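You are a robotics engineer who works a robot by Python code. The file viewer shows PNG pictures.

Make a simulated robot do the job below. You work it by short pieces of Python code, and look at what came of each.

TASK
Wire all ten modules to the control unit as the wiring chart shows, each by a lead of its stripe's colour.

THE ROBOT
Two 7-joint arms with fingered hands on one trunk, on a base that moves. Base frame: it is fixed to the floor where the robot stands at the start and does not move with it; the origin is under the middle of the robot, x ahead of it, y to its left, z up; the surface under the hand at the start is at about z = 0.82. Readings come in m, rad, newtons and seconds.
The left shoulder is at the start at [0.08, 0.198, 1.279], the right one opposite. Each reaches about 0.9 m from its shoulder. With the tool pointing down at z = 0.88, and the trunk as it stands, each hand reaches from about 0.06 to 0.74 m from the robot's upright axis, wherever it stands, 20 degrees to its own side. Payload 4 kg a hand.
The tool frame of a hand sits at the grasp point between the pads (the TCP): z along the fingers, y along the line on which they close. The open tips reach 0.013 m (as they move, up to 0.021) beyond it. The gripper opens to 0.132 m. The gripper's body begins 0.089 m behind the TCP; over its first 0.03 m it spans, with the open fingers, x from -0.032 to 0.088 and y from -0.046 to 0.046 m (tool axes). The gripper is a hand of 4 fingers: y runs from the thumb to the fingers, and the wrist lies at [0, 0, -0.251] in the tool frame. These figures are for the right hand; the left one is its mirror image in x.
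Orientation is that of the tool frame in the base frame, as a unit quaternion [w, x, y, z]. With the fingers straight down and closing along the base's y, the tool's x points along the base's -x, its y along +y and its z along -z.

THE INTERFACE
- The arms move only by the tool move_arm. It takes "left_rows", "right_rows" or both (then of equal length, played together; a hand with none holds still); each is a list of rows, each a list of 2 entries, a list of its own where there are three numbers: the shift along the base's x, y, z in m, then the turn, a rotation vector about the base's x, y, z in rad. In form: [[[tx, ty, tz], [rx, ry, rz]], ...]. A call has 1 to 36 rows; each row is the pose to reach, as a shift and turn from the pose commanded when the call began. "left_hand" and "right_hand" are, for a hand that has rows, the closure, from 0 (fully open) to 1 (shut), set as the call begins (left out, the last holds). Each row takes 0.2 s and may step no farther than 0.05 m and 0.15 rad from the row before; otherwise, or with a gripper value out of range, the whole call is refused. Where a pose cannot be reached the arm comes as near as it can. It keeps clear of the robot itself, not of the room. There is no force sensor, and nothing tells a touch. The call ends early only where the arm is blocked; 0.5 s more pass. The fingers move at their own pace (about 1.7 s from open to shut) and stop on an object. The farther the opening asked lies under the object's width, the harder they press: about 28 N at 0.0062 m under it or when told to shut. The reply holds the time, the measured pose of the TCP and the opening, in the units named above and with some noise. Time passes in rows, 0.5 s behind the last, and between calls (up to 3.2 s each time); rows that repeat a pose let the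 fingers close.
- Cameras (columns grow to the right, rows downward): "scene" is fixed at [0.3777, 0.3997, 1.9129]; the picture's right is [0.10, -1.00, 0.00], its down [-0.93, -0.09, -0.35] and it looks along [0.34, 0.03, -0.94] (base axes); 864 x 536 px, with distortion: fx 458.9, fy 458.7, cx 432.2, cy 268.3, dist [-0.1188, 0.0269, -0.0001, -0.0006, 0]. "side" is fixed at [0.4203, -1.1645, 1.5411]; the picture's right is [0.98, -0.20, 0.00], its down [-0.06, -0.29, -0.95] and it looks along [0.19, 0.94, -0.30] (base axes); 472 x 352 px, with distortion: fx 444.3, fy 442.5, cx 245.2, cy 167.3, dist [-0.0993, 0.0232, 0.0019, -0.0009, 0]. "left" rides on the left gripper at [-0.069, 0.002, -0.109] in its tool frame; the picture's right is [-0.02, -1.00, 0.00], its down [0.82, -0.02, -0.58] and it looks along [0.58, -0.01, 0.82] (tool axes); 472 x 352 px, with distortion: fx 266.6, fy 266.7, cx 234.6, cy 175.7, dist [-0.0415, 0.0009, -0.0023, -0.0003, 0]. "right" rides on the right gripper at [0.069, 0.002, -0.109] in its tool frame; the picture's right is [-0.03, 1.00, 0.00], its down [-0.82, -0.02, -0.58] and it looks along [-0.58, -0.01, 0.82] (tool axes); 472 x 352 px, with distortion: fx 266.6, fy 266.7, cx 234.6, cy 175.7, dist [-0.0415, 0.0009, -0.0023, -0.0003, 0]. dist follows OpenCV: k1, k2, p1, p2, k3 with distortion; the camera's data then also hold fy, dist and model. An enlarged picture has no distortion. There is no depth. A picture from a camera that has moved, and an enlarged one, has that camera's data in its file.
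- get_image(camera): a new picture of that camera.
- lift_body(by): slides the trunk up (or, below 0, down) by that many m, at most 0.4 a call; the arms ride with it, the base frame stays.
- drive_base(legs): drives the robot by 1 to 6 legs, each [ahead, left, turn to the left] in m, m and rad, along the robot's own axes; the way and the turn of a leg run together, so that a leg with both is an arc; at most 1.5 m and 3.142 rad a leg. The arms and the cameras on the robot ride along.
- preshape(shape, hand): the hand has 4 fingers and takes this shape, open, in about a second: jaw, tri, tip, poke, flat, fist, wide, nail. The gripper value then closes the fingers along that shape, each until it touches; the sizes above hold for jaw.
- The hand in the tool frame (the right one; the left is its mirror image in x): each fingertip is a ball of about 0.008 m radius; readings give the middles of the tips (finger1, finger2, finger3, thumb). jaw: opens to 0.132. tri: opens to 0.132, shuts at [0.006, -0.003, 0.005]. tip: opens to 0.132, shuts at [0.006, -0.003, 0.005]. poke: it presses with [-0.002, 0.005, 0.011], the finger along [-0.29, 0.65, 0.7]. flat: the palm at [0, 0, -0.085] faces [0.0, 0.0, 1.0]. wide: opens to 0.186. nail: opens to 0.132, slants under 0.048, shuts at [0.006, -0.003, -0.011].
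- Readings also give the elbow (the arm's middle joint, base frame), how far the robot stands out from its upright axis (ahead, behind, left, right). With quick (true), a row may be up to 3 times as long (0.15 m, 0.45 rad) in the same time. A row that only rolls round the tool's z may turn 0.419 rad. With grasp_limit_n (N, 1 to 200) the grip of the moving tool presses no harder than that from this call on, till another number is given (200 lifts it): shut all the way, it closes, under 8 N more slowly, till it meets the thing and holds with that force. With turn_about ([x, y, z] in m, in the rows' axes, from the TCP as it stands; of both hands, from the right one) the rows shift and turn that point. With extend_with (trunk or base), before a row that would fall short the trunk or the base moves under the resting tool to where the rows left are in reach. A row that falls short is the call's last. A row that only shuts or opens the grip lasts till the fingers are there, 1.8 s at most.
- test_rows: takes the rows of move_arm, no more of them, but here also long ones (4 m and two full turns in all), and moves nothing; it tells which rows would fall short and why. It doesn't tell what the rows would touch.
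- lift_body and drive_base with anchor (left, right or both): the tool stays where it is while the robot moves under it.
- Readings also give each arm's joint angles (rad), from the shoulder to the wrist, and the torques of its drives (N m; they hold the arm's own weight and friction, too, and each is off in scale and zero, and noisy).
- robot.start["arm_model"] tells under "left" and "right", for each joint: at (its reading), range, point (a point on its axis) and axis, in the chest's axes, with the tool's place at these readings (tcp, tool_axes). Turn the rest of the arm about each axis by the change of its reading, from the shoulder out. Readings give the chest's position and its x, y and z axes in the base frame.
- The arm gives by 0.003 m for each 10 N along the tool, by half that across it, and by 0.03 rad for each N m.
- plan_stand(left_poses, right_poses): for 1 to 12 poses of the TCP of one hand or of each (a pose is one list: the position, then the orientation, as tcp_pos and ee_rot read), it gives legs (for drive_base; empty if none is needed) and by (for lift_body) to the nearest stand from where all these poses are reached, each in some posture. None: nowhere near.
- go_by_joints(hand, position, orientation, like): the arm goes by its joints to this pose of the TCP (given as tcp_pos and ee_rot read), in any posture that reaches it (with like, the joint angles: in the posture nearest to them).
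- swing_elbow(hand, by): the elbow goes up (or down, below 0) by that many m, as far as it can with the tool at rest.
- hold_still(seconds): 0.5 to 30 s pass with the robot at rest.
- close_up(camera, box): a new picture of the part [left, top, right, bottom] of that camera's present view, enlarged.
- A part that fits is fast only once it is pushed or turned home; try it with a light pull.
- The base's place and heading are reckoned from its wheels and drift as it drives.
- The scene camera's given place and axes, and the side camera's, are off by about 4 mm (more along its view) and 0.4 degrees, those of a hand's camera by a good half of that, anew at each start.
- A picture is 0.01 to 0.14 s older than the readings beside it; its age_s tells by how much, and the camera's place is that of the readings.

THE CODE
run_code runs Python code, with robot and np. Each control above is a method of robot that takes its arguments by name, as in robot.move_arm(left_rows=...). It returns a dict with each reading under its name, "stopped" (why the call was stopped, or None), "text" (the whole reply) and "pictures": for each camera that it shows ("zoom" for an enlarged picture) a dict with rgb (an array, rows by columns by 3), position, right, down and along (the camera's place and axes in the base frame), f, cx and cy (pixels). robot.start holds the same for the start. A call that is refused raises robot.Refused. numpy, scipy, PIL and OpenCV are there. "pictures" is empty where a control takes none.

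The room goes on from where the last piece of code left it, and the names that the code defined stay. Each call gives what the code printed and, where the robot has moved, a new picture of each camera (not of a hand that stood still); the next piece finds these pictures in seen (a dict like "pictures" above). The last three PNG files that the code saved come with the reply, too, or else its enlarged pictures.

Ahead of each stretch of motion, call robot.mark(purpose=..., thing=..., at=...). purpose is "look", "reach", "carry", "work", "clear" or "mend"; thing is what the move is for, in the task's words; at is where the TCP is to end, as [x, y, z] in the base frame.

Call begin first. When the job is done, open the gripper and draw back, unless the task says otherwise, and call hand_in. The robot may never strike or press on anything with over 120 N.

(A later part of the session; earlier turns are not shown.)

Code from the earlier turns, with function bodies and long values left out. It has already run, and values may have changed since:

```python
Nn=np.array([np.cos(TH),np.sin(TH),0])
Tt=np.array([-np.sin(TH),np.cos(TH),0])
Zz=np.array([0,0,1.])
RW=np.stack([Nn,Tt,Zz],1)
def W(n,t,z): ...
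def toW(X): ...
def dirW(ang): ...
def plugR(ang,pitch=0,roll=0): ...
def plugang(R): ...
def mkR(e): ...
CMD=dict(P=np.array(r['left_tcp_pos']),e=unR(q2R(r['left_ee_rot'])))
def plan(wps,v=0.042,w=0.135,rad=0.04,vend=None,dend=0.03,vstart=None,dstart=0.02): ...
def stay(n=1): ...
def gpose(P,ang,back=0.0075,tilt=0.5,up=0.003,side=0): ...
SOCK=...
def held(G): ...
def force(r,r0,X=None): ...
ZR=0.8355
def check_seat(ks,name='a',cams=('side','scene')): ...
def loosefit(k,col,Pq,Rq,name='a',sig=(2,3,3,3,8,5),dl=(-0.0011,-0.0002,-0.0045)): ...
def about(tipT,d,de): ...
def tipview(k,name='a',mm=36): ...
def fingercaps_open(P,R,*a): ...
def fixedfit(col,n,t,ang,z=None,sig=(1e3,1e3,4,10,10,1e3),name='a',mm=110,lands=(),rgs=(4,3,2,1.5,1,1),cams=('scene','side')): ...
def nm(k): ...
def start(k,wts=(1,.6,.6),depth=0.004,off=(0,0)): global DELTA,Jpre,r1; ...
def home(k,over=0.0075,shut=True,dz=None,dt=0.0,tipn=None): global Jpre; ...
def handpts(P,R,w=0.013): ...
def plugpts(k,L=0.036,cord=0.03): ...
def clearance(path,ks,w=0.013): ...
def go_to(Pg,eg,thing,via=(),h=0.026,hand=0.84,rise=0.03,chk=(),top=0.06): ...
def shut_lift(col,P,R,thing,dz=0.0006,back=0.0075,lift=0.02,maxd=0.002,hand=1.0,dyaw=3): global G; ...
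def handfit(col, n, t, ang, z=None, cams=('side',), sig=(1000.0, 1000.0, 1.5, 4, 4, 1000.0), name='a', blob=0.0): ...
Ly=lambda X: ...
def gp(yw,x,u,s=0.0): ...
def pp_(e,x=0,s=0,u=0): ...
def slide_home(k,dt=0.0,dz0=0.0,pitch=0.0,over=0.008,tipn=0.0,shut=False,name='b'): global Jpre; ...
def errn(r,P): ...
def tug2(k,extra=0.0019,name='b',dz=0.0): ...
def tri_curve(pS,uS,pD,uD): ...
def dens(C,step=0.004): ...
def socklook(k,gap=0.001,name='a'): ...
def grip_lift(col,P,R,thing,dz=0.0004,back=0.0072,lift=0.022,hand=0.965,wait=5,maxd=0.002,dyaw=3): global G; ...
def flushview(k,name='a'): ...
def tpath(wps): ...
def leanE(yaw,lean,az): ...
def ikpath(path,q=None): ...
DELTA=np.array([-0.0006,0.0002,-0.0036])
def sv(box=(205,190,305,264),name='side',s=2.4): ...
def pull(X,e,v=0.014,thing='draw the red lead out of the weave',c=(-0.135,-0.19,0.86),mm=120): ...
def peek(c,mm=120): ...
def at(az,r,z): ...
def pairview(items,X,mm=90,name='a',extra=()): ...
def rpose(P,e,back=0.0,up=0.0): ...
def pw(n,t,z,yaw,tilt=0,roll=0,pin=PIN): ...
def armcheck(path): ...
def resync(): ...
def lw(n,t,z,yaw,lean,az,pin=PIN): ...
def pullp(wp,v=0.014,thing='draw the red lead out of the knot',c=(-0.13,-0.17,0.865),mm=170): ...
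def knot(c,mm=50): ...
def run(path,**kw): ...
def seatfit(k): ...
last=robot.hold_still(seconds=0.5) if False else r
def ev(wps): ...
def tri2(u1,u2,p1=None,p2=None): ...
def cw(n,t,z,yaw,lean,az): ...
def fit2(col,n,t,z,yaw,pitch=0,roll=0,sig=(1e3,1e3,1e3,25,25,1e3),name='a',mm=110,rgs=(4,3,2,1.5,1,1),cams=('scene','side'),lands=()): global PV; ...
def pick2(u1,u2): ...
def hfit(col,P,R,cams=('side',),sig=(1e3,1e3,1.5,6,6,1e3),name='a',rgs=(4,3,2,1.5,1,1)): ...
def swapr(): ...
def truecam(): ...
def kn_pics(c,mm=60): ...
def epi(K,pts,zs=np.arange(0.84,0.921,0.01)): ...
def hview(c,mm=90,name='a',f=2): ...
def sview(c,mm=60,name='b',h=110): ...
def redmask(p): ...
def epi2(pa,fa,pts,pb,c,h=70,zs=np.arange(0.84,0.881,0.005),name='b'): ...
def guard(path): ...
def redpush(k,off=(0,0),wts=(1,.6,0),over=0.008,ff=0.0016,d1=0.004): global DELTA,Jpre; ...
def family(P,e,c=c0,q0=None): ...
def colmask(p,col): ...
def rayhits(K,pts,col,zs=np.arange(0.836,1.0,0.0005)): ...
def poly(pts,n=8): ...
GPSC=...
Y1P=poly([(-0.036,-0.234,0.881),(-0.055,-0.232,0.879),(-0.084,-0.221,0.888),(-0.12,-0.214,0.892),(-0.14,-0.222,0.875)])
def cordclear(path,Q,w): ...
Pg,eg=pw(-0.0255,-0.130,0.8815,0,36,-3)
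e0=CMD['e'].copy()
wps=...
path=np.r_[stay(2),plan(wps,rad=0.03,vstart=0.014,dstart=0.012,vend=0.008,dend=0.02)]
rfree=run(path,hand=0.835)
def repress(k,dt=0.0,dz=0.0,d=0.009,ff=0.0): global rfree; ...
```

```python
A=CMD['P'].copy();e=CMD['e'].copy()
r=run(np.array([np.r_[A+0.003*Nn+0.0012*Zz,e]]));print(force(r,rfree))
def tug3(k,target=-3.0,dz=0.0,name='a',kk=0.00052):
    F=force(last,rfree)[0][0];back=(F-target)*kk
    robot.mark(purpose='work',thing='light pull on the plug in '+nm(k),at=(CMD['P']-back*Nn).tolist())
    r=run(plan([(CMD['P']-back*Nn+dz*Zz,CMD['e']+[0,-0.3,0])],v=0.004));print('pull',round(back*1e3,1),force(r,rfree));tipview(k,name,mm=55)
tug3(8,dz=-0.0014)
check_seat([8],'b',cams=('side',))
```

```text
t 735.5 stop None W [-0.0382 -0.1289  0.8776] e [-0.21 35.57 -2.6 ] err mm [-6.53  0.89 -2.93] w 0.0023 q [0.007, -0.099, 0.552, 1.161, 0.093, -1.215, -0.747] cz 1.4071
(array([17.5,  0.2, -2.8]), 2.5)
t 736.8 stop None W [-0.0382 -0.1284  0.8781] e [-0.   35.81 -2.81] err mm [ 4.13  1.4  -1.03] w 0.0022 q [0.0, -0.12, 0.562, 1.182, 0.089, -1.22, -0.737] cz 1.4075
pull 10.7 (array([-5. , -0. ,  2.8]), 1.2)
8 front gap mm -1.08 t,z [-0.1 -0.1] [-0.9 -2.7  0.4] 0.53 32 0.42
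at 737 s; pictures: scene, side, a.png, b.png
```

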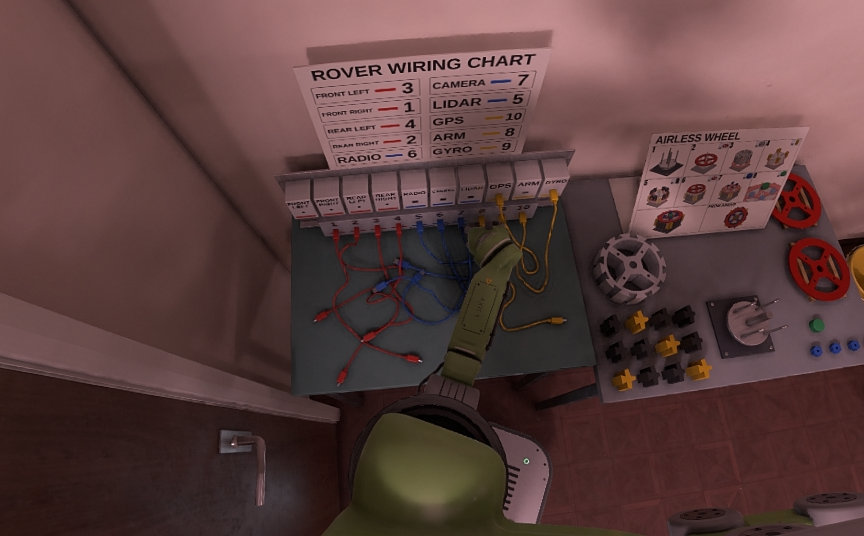

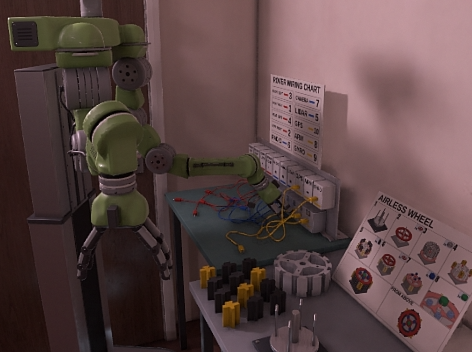

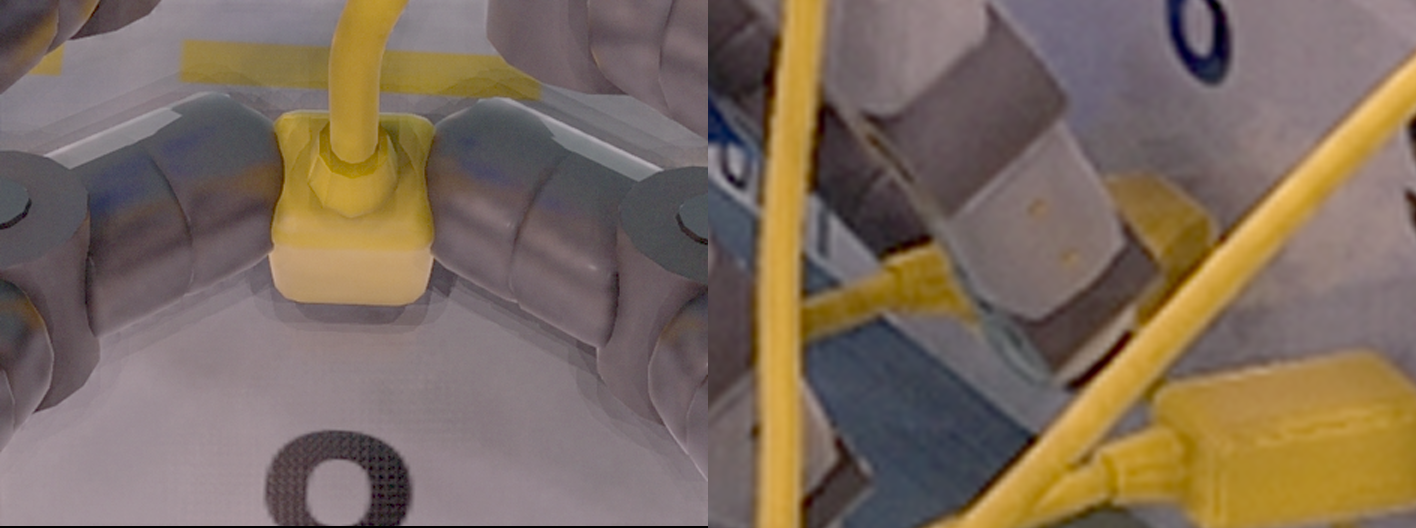

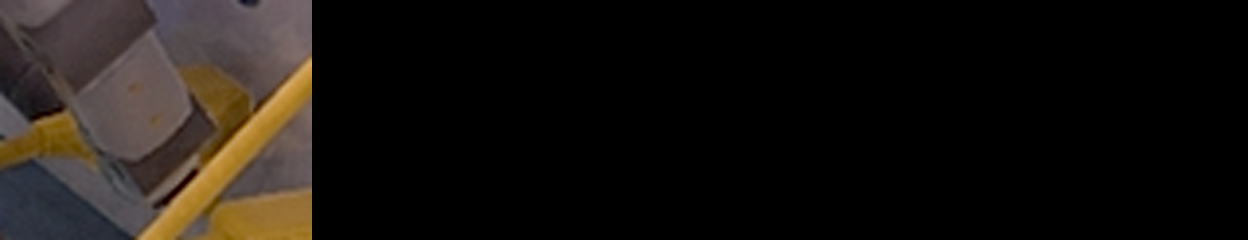

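```python
Pg,eg=pw(-0.0262,-0.1828,0.8818,0,36,2)
wps=[pw(-0.04,-0.131,0.903,0,36,-2),pw(-0.052,-0.137,0.922,0,36,0),pw(-0.052,-0.177,0.922,0,36,2),pw(-0.04,-0.1825,0.903,0,36,2),(Pg,eg)]
path=np.r_[stay(2),plan(wps,v=0.022,rad=0.012,vstart=0.01,dstart=0.012,vend=0.008,dend=0.02)]
print(len(path),clearance(path,[7,10,'GPS','GYRO'],0.0185),clearance(path[:6],[9],0.0185),clearance(path[6:],[8],0.0185),clearance(path[5:-3],[9],0.0185),guard(path))
```

```text
13 {7: (np.float64(-1.7), 0), 10: (np.float64(-1.0), 12), 'GPS': (np.float64(12.5), 2), 'GYRO': (np.float64(56.3), 7)} {9: (np.float64(1.6), 0)} {8: (np.float64(3.0), 6)} {9: (np.float64(7.2), 4)} (np.float64(0.0729), 5, np.float64(-1.45), np.float64(-0.74), np.float64(-0.47))
at 737 s; pictures: none, as the robot has not moved
```

```python
Pg,eg=pw(-0.0262,-0.1825,0.8818,0,36,0)
wps=[pw(-0.04,-0.131,0.903,0,36,-1),pw(-0.052,-0.137,0.922,0,36,0),pw(-0.052,-0.177,0.922,0,36,0),pw(-0.04,-0.1823,0.903,0,36,0),(Pg,eg)]
path=np.r_[stay(2),plan(wps,v=0.022,rad=0.012,vstart=0.01,dstart=0.012,vend=0.008,dend=0.02)]
print(clearance(path,[7,10,'GPS'],0.0175))
robot.mark(purpose='mend',thing='the loosened plug in port 9',at=Pg.tolist())
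rfree=run(path,hand=0.853)
tipview(9,'a',mm=60);sview((-0.07,-0.2,0.92),h=170)
```

```text
{7: (np.float64(-0.9), 0), 10: (np.float64(1.4), 12), 'GPS': (np.float64(12.6), 2)}
t 740.5 stop None W [-0.0431 -0.1803  0.8801] e [ 0.36 36.13 -0.54] err mm [0.71 1.53 0.47] w 0.0193 q [-0.14, -0.016, 0.539, 1.073, -0.023, -1.269, -0.534] cz 1.406
at 741 s; pictures: scene, left, side, a.png, b.png
```

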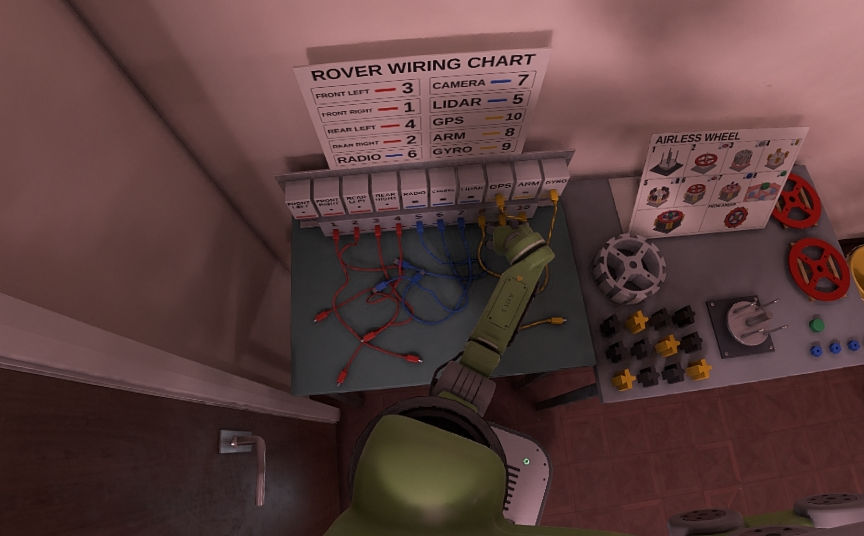

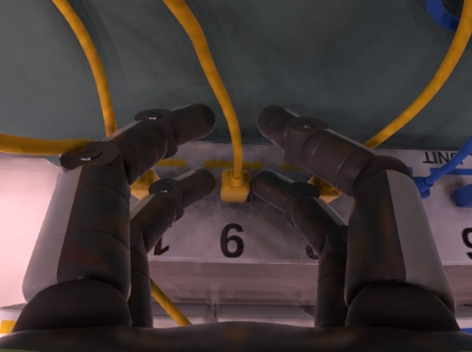

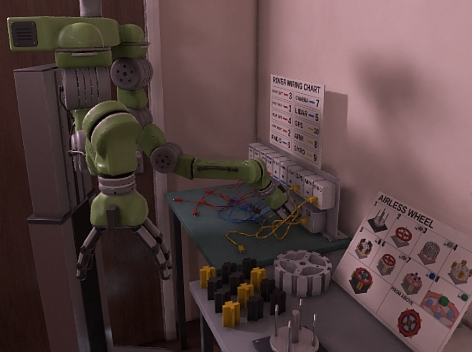

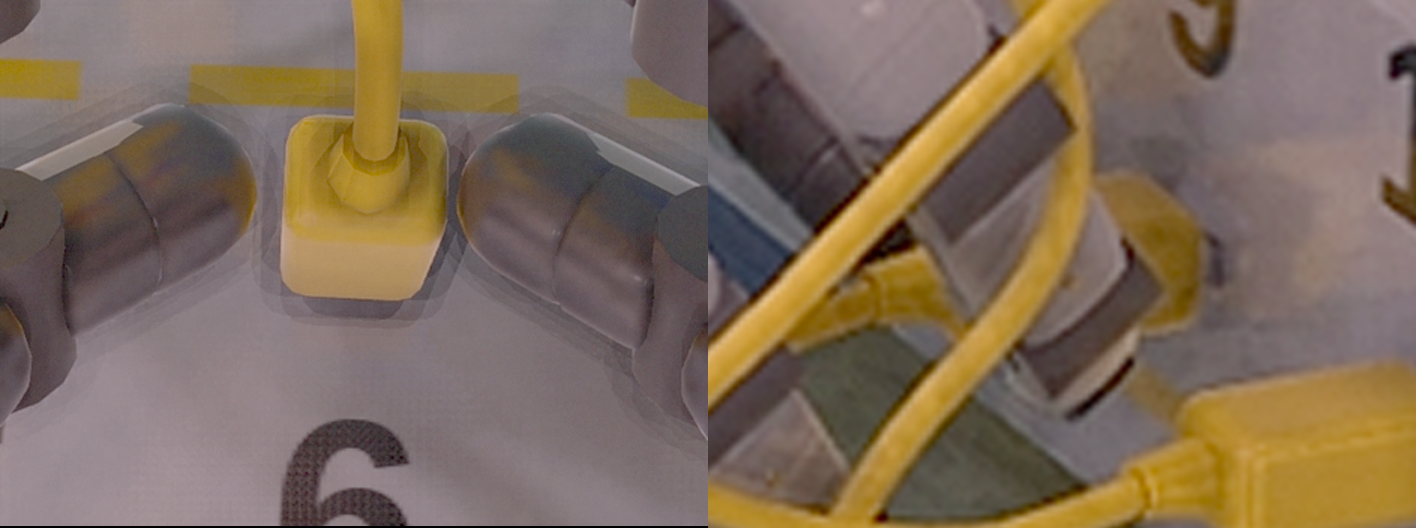

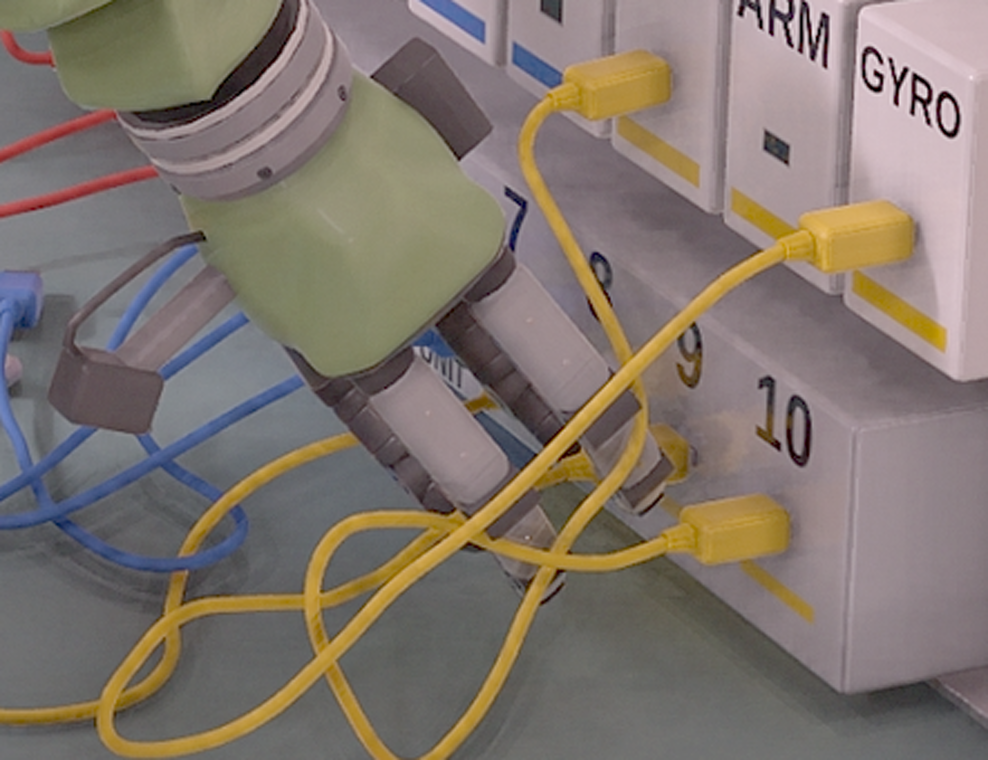

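```python
repress(9,dt=0.0002,dz=-0.0003,d=0.011,ff=0.0012)
```

```text
t 743.2 stop None W [-0.0402 -0.1803  0.878 ] e [ 0.09 36.06 -0.08] err mm [-7.33  1.35 -2.53] w 0.0003 q [-0.131, 0.01, 0.529, 1.049, -0.021, -1.26, -0.548] cz 1.4064
push (array([12.6,  1.8,  2.1]), 0.7) [0.0061, 0.0124, -0.0131, -0.0028]
at 743 s; pictures: scene, left, side, a.png
```

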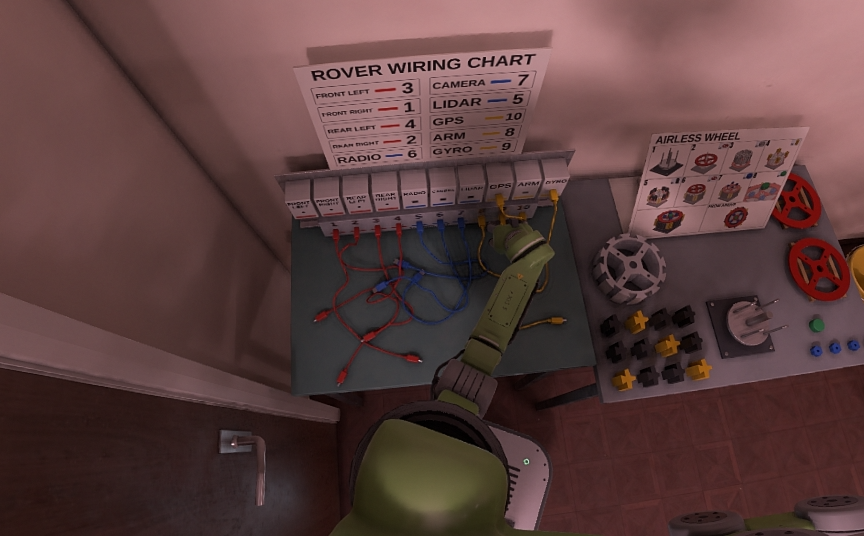

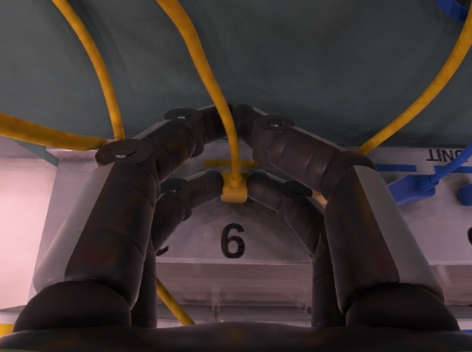

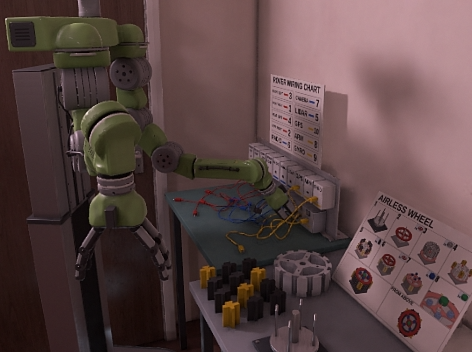

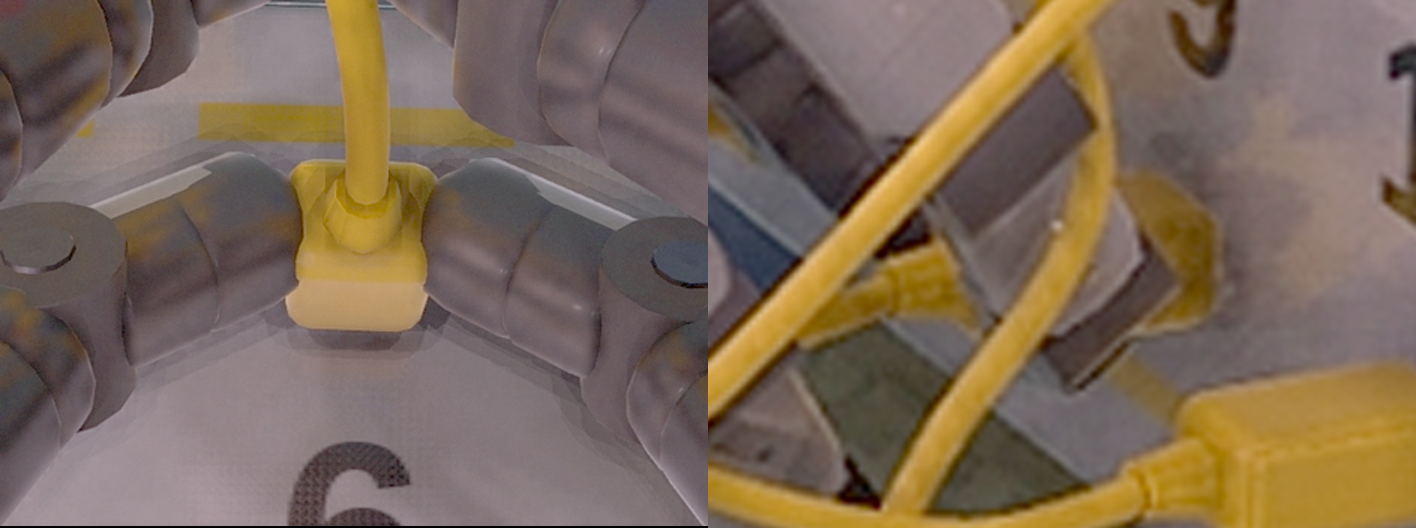

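```python
tug3(9,target=-3,dz=-0.0014,kk=0.00067)
Py,Ry=fit2('y',-0.252,-0.288,ZR+0.008,-100,0,90,name='b',mm=90,lands=[(0.007,0)])
```

```text
t 744.6 stop None W [-0.0408 -0.18    0.8784] e [-0.   36.05 -0.17] err mm [ 2.48  1.68 -0.73] w 0.0003 q [-0.138, -0.009, 0.538, 1.065, -0.023, -1.267, -0.539] cz 1.4069
pull 10.5 (array([-6.1,  0.7,  3. ]), 1.4)
[-0.252  -0.288   0.8435] [-100.   -0.   90.] {'med': nan, 'n': 0, 'sd': [1000.0, 1000.0, 1000.0, 25.0, 25.0, 1000.0]}
at 745 s; pictures: scene, side, a.png, b.png
```

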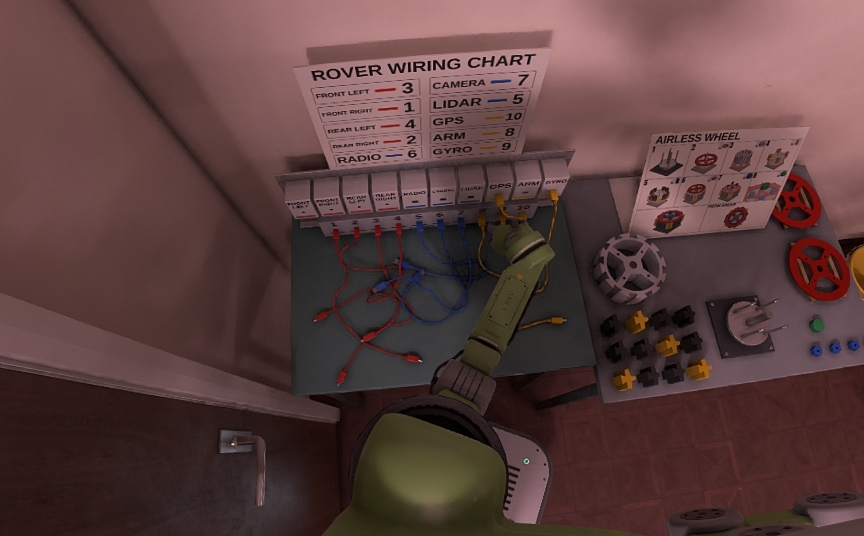

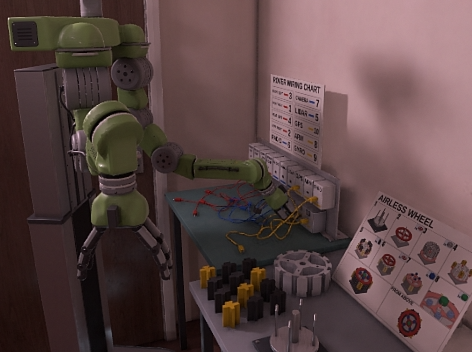

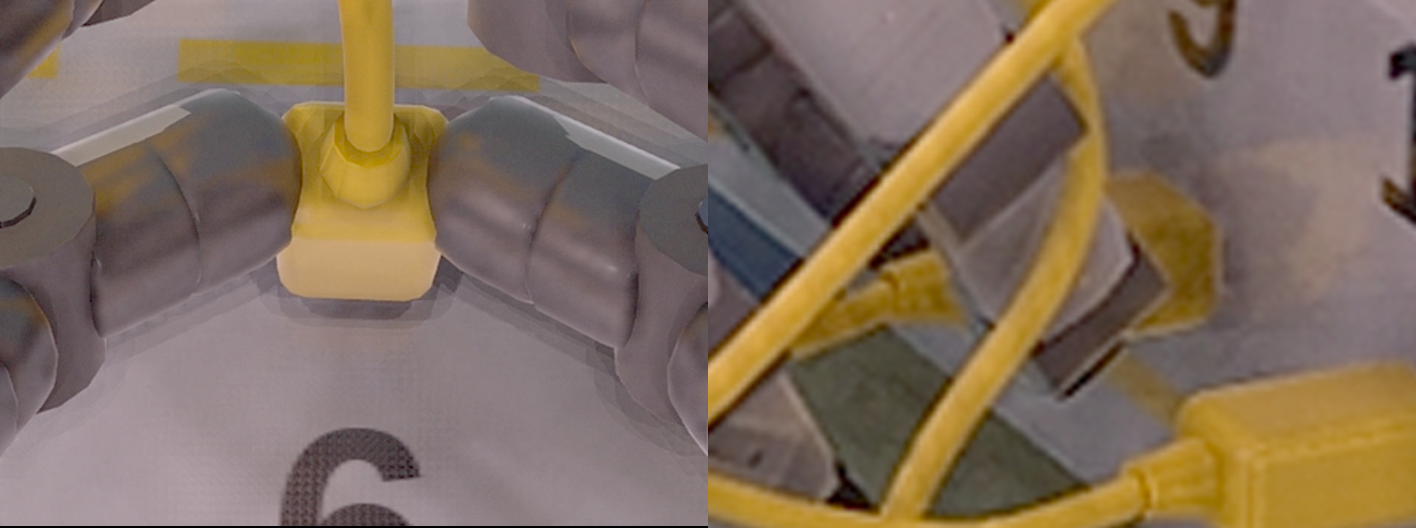

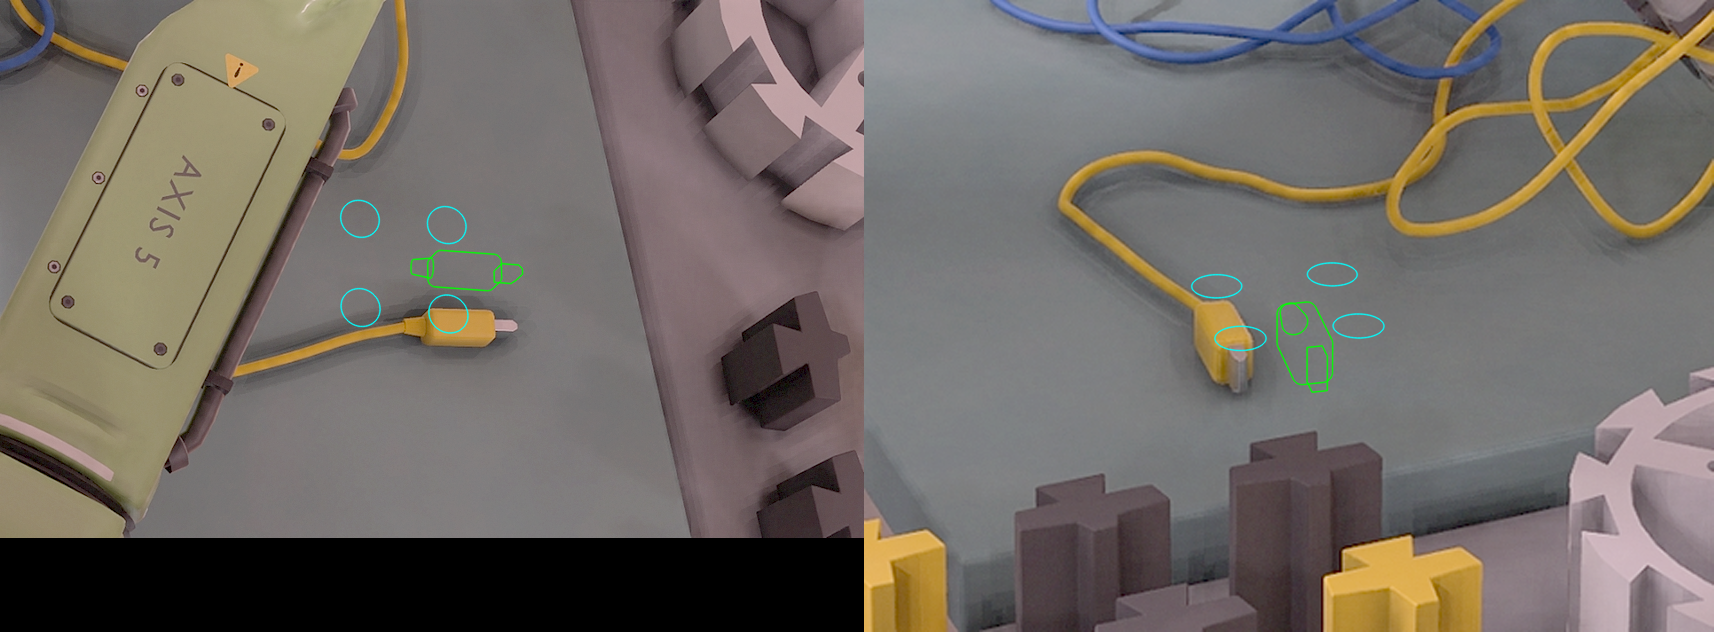

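```python
Py,Ry=fit2('y',-0.277,-0.2825,ZR+0.008,-97,0,90,name='b',mm=90,lands=[(0.007,0)])
ya=plugang(Ry)[0];print(ya)
Pc=Py-RW@DELTA;Pc[2]=ZR+0.0175-DELTA[2]
w_=0.75;half=0.132*(1-w_)/2+0.008
Pg,eg=gpose(Pc,ya,back=0.005,up=0,side=-(half-0.0165));print(toW(Pg),half)
wps=[pw(-0.04,-0.1823,0.903,0,36,0),pw(-0.055,-0.18,0.924,0,36,0),pw(-0.12,-0.175,0.945,-15,25,0)]
path1=np.r_[stay(2),plan(wps+[(Pg+0.06*Zz+0.02*Nn,eg),(Pg,eg)],rad=0.03,vstart=0.012,dstart=0.015,vend=0.012)]
print(len(path1),clearance(path1,[8,10,'GPS','GYRO'],0.0175),guard(path1))
```

```text
[-0.2759 -0.2801  0.8446] [-97.2  -0.8  88.1] {'med': 0.32, 'n': 155, 'sd': [0.08, 0.12, 0.23, 0.91, 0.49, 1.49]}
-97.1850873511744
[-0.2811 -0.2556  0.8622] 0.0245
25 {8: (np.float64(1.7), 0), 10: (np.float64(1.2), 0), 'GPS': (np.float64(13.5), 3), 'GYRO': (np.float64(57.5), 5)} (np.float64(0.0521), 9, np.float64(-2.26), np.float64(-1.7), np.float64(-0.51))
at 745 s; pictures: b.png
```

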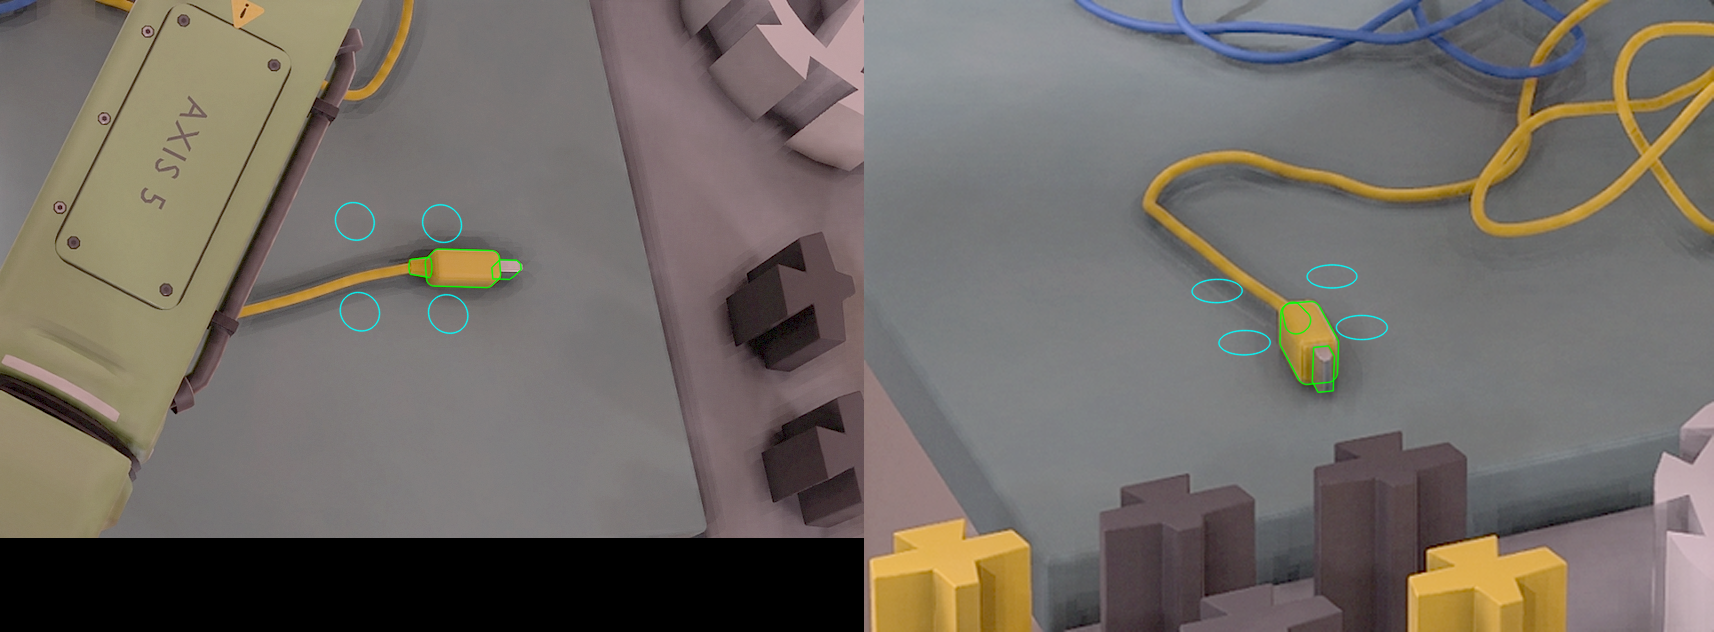

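```python
path1=np.r_[stay(2),plan(wps+[(Pg+0.06*Zz+0.02*Nn,eg),(Pg+0.022*Zz,eg)],rad=0.03,vstart=0.012,dstart=0.015,vend=0.015)]
robot.mark(purpose='clear',thing='the seated plug in port 9',at=path1[6,:3].tolist())
robot.mark(purpose='reach',thing='yellow plug for module ARM',at=Pg.tolist())
r=run(path1,hand=0.853)
check_seat([7,8,9,10,'GPS','GYRO'],'b')
Pp,Rp=hfit('y',Py,Ry,cams=('side',),sig=(1e3,1e3,1.5,10,6,1e3))
```

```text
t 750.1 stop None W [-0.2809 -0.2556  0.8821] e [-97.15   0.32  -0.17] err mm [ 0.22  0.02 -2.11] w 0.0178 q [-0.419, -0.178, 0.78, 1.127, 0.745, -2.138, -1.658] cz 1.4055
7 front gap mm 0.02 t,z [-0.1  0.2] [-0.5 -0.1 -2.2] 0.19 158 0.12
8 front gap mm -0.27 t,z [0.  0.2] [-0.3 -1.1 -1.4] 0.3 153 0.13
9 front gap mm 0.02 t,z [0.1 0.1] [-0.5  0.7  0.1] 0.2 153 0.13
10 front gap mm -0.13 t,z [-0.   0.2] [ 0.6 -0.3 -0.6] 0.23 157 0.11
GPS front gap mm 0.44 t,z [-0.7 -0.8] [ 2.3  2.7 -1.3] 0.24 168 0.1
GYRO front gap mm -0.1 t,z [ 0.  -0.1] [-0.   0.6 -0.4] 0.2 168 0.1
[-0.2756 -0.2769  0.844 ] [-98.    2.5  88.5] {'med': 0.5, 'n': 164, 'sd': [0.03, 0.14, 0.18, 0.4, 0.23, 1.32]}
pinch in plug [-1.33  8.88  8.17]
at 750 s; pictures: scene, left, side, b.png, a.png
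```

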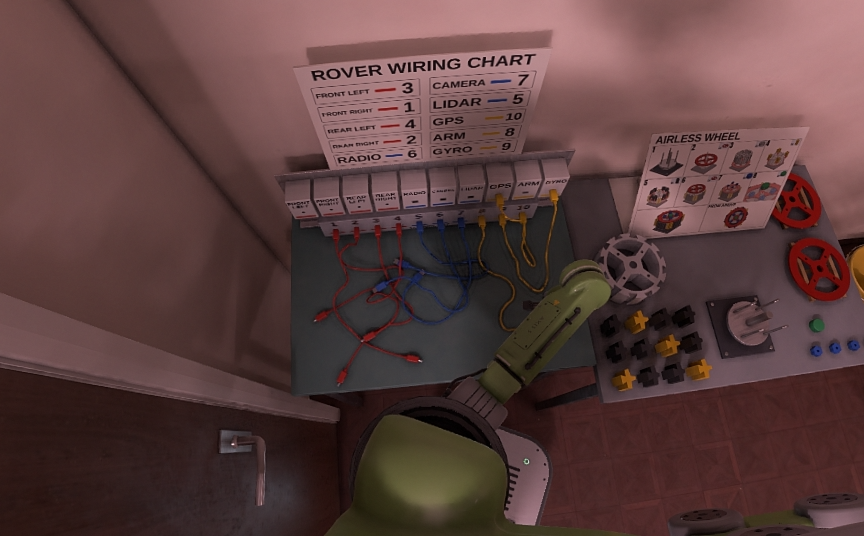

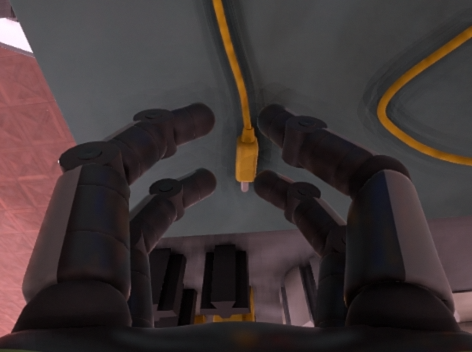

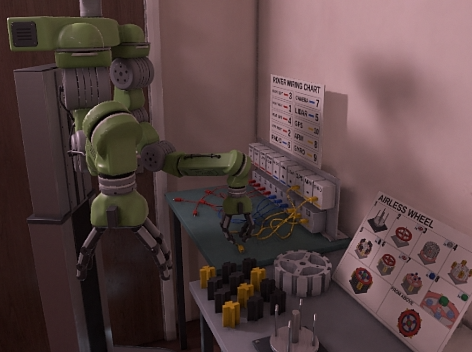

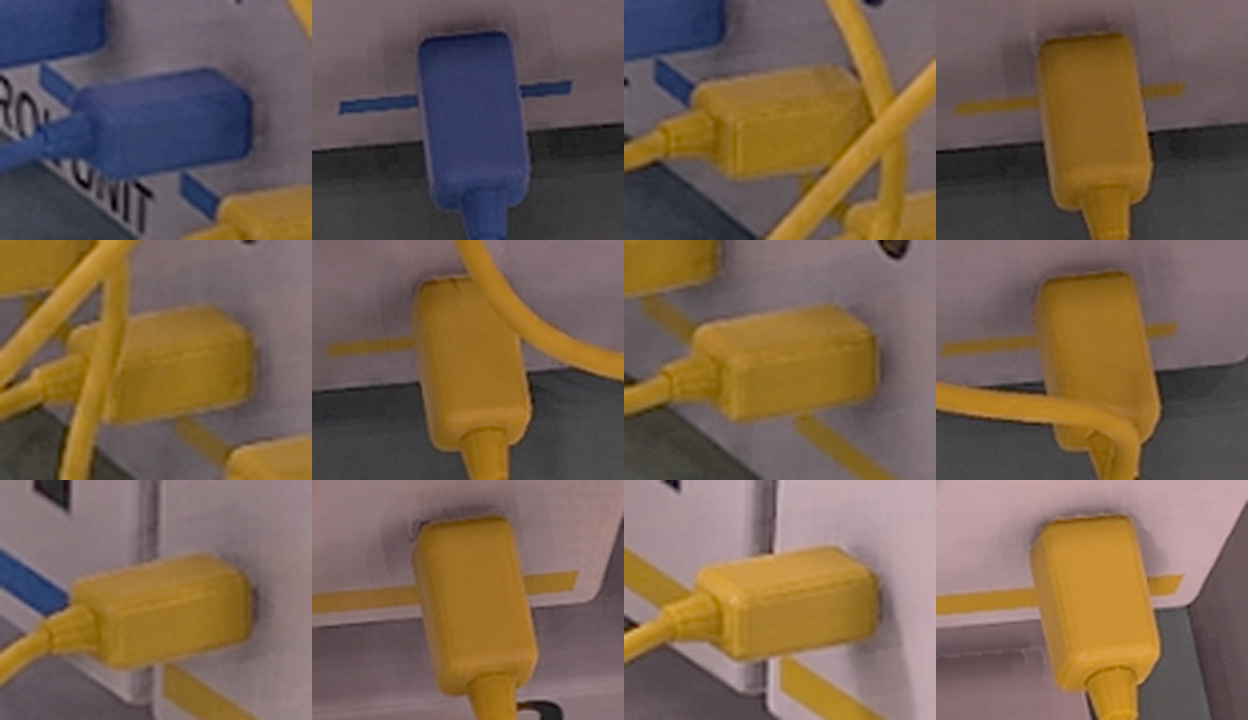

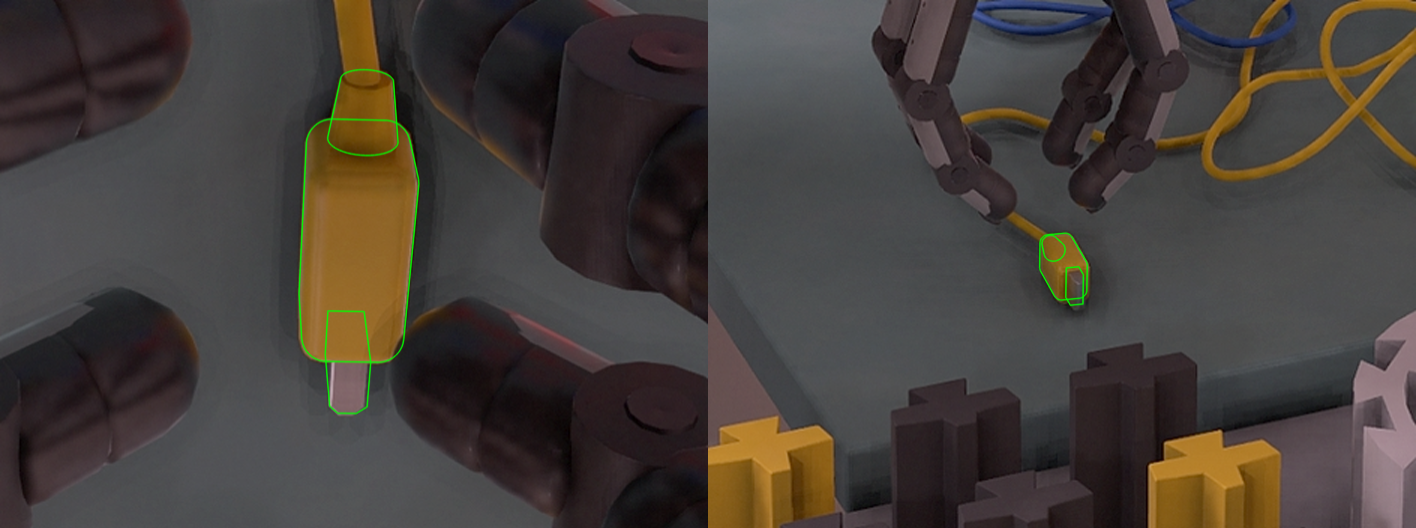

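```python
A=CMD['P']-0.021*Zz-0.001*dirW(ya);e=CMD['e'].copy();sd=dirW(ya+90)
robot.mark(purpose='work',thing='tip the yellow plug onto its flat side',at=(A-0.016*sd).tolist())
path=np.array([np.r_[CMD['P']-0.005*Zz,e],np.r_[CMD['P']-0.013*Zz,e],np.r_[A+0.002*Zz,e],np.r_[A-0.003*sd,e],np.r_[A-0.008*sd,e],np.r_[A-0.013*sd,e],np.r_[A-0.0165*sd,e]])
r=run(path,hand=0.745)
hview((-0.287,-0.277,0.843),80);sview((-0.285,-0.277,0.85),h=70)
```

```text
t 751.9 stop None W [-0.2968 -0.2521  0.8632] e [-97.15   0.32  -0.01] err mm [ 0.54  0.45 -0.01] w 0.0314 q [-0.445, -0.213, 0.747, 1.15, 0.703, -2.066, -1.674] cz 1.4055
at 752 s; pictures: scene, left, side, a.png, b.png
```

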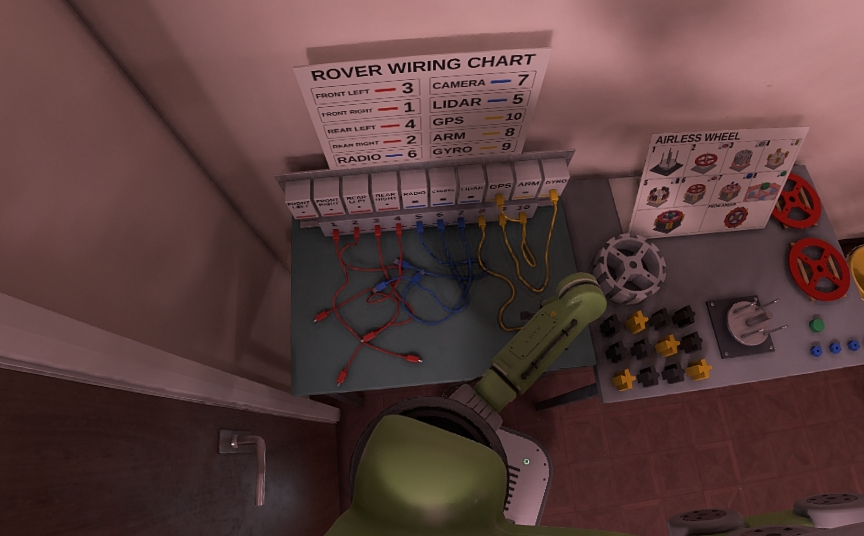

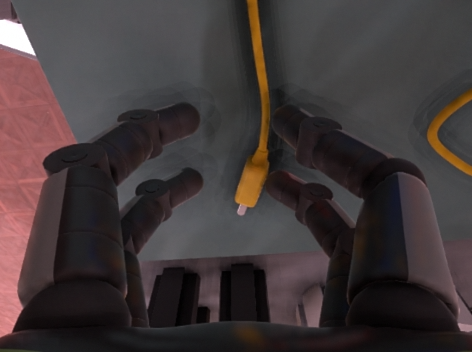

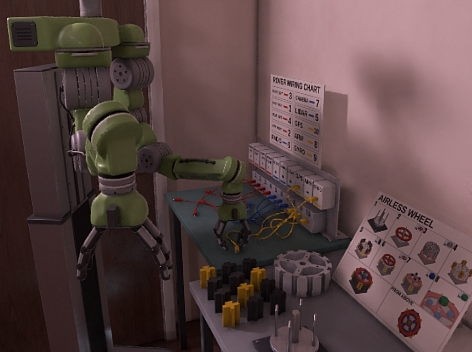

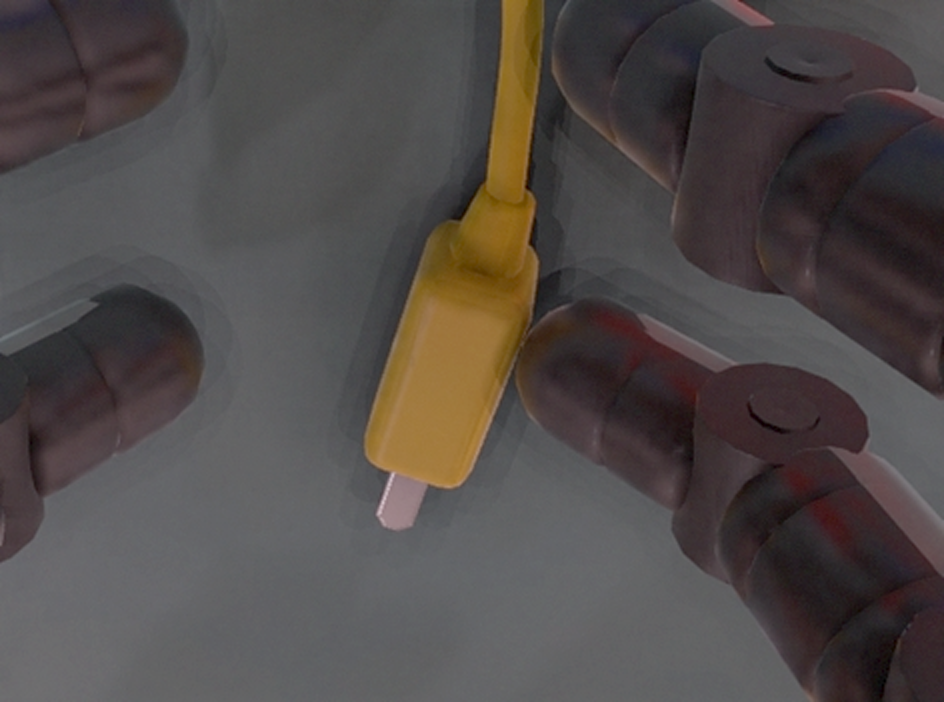

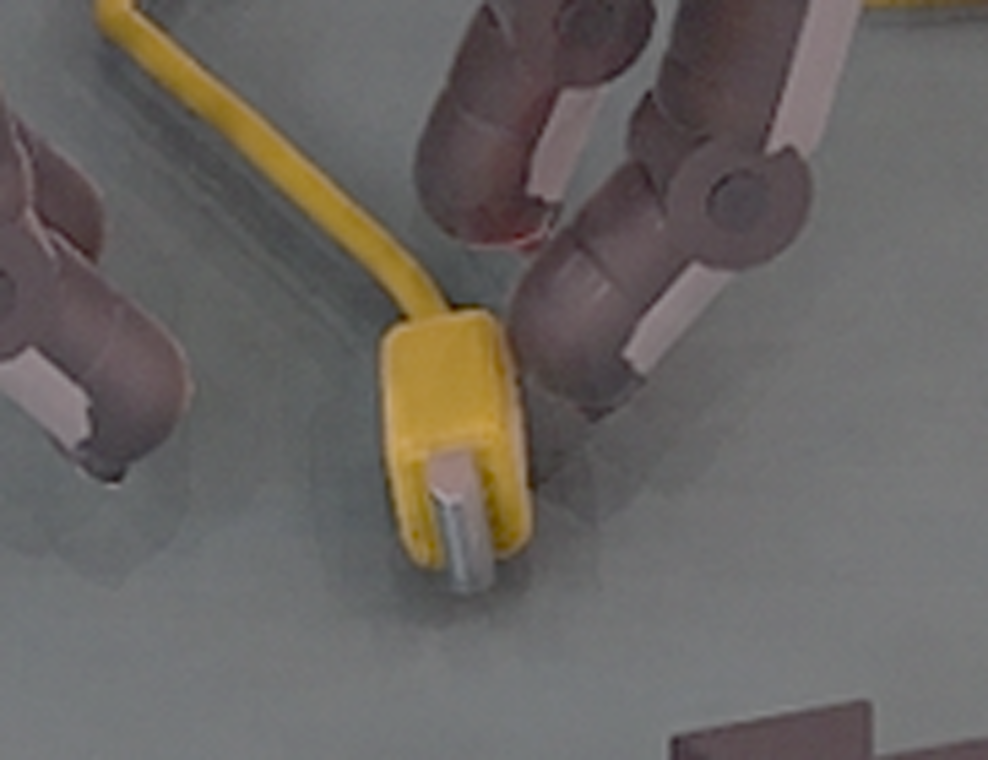

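```python
Pp,Rp=hfit('y',W(-0.2885,-0.276,0.8445),plugR(-110,0,100),cams=('side',),sig=(1e3,1e3,1.5,20,6,1e3),rgs=(6,4,3,2,1.5,1,1))
ya=plugang(Rp)[0]+2;sd=dirW(ya+90);half=last['left_width']/2+0.008;print(half,last['left_fingertips'])
Pc=Pp+0.002*sd;Pc[2]=ZR+0.029-DELTA[2]
Pg,eg=gpose(Pc,ya,back=0.002,up=0,side=half)
robot.mark(purpose='mend',thing='tip the yellow plug onto its flat side',at=Pg.tolist())
r=run(plan([(CMD['P']+0.014*Zz+0.004*sd,CMD['e']),(Pg+0.002*Zz,eg),(Pg,eg)],v=0.016,rad=0.008))
Pp,Rp=hfit('y',Pp+RW@DELTA,Rp,cams=('side',),sig=(1e3,1e3,1.5,20,6,1e3),rgs=(6,4,3,2,1.5,1,1));sview((-0.285,-0.277,0.85),h=70)
```

```text
[-0.2896 -0.2757  0.845 ] [-110.5    2.3  101. ] {'med': 0.33, 'n': 165, 'sd': [0.04, 0.15, 0.17, 0.4, 0.16, 1.28]}
pinch in plug [-3.42  6.95 -6.94]
0.0237 [[-0.018, 0.0249, 0.005], [0.0176, 0.0251, 0.0067], [0.0176, -0.0248, 0.0045], [-0.0192, -0.0241, 0.0058]]
t 753.7 stop None W [-0.2582 -0.2631  0.8734] e [-108.67    0.56    0.12] err mm [ 0.88  1.16 -0.31] w 0.0314 q [-0.389, -0.058, 0.658, 1.103, 0.723, -2.096, -1.909] cz 1.4055
[-0.2873 -0.2764  0.8441] [-107.9    3.6   92.2] {'med': 0.25, 'n': 128, 'sd': [0.07, 0.12, 0.18, 0.52, 0.33, 1.17]}
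pinch in plug [ -0.39  19.58 -24.06]
at 754 s; pictures: scene, left, side, a.png, b.png
```

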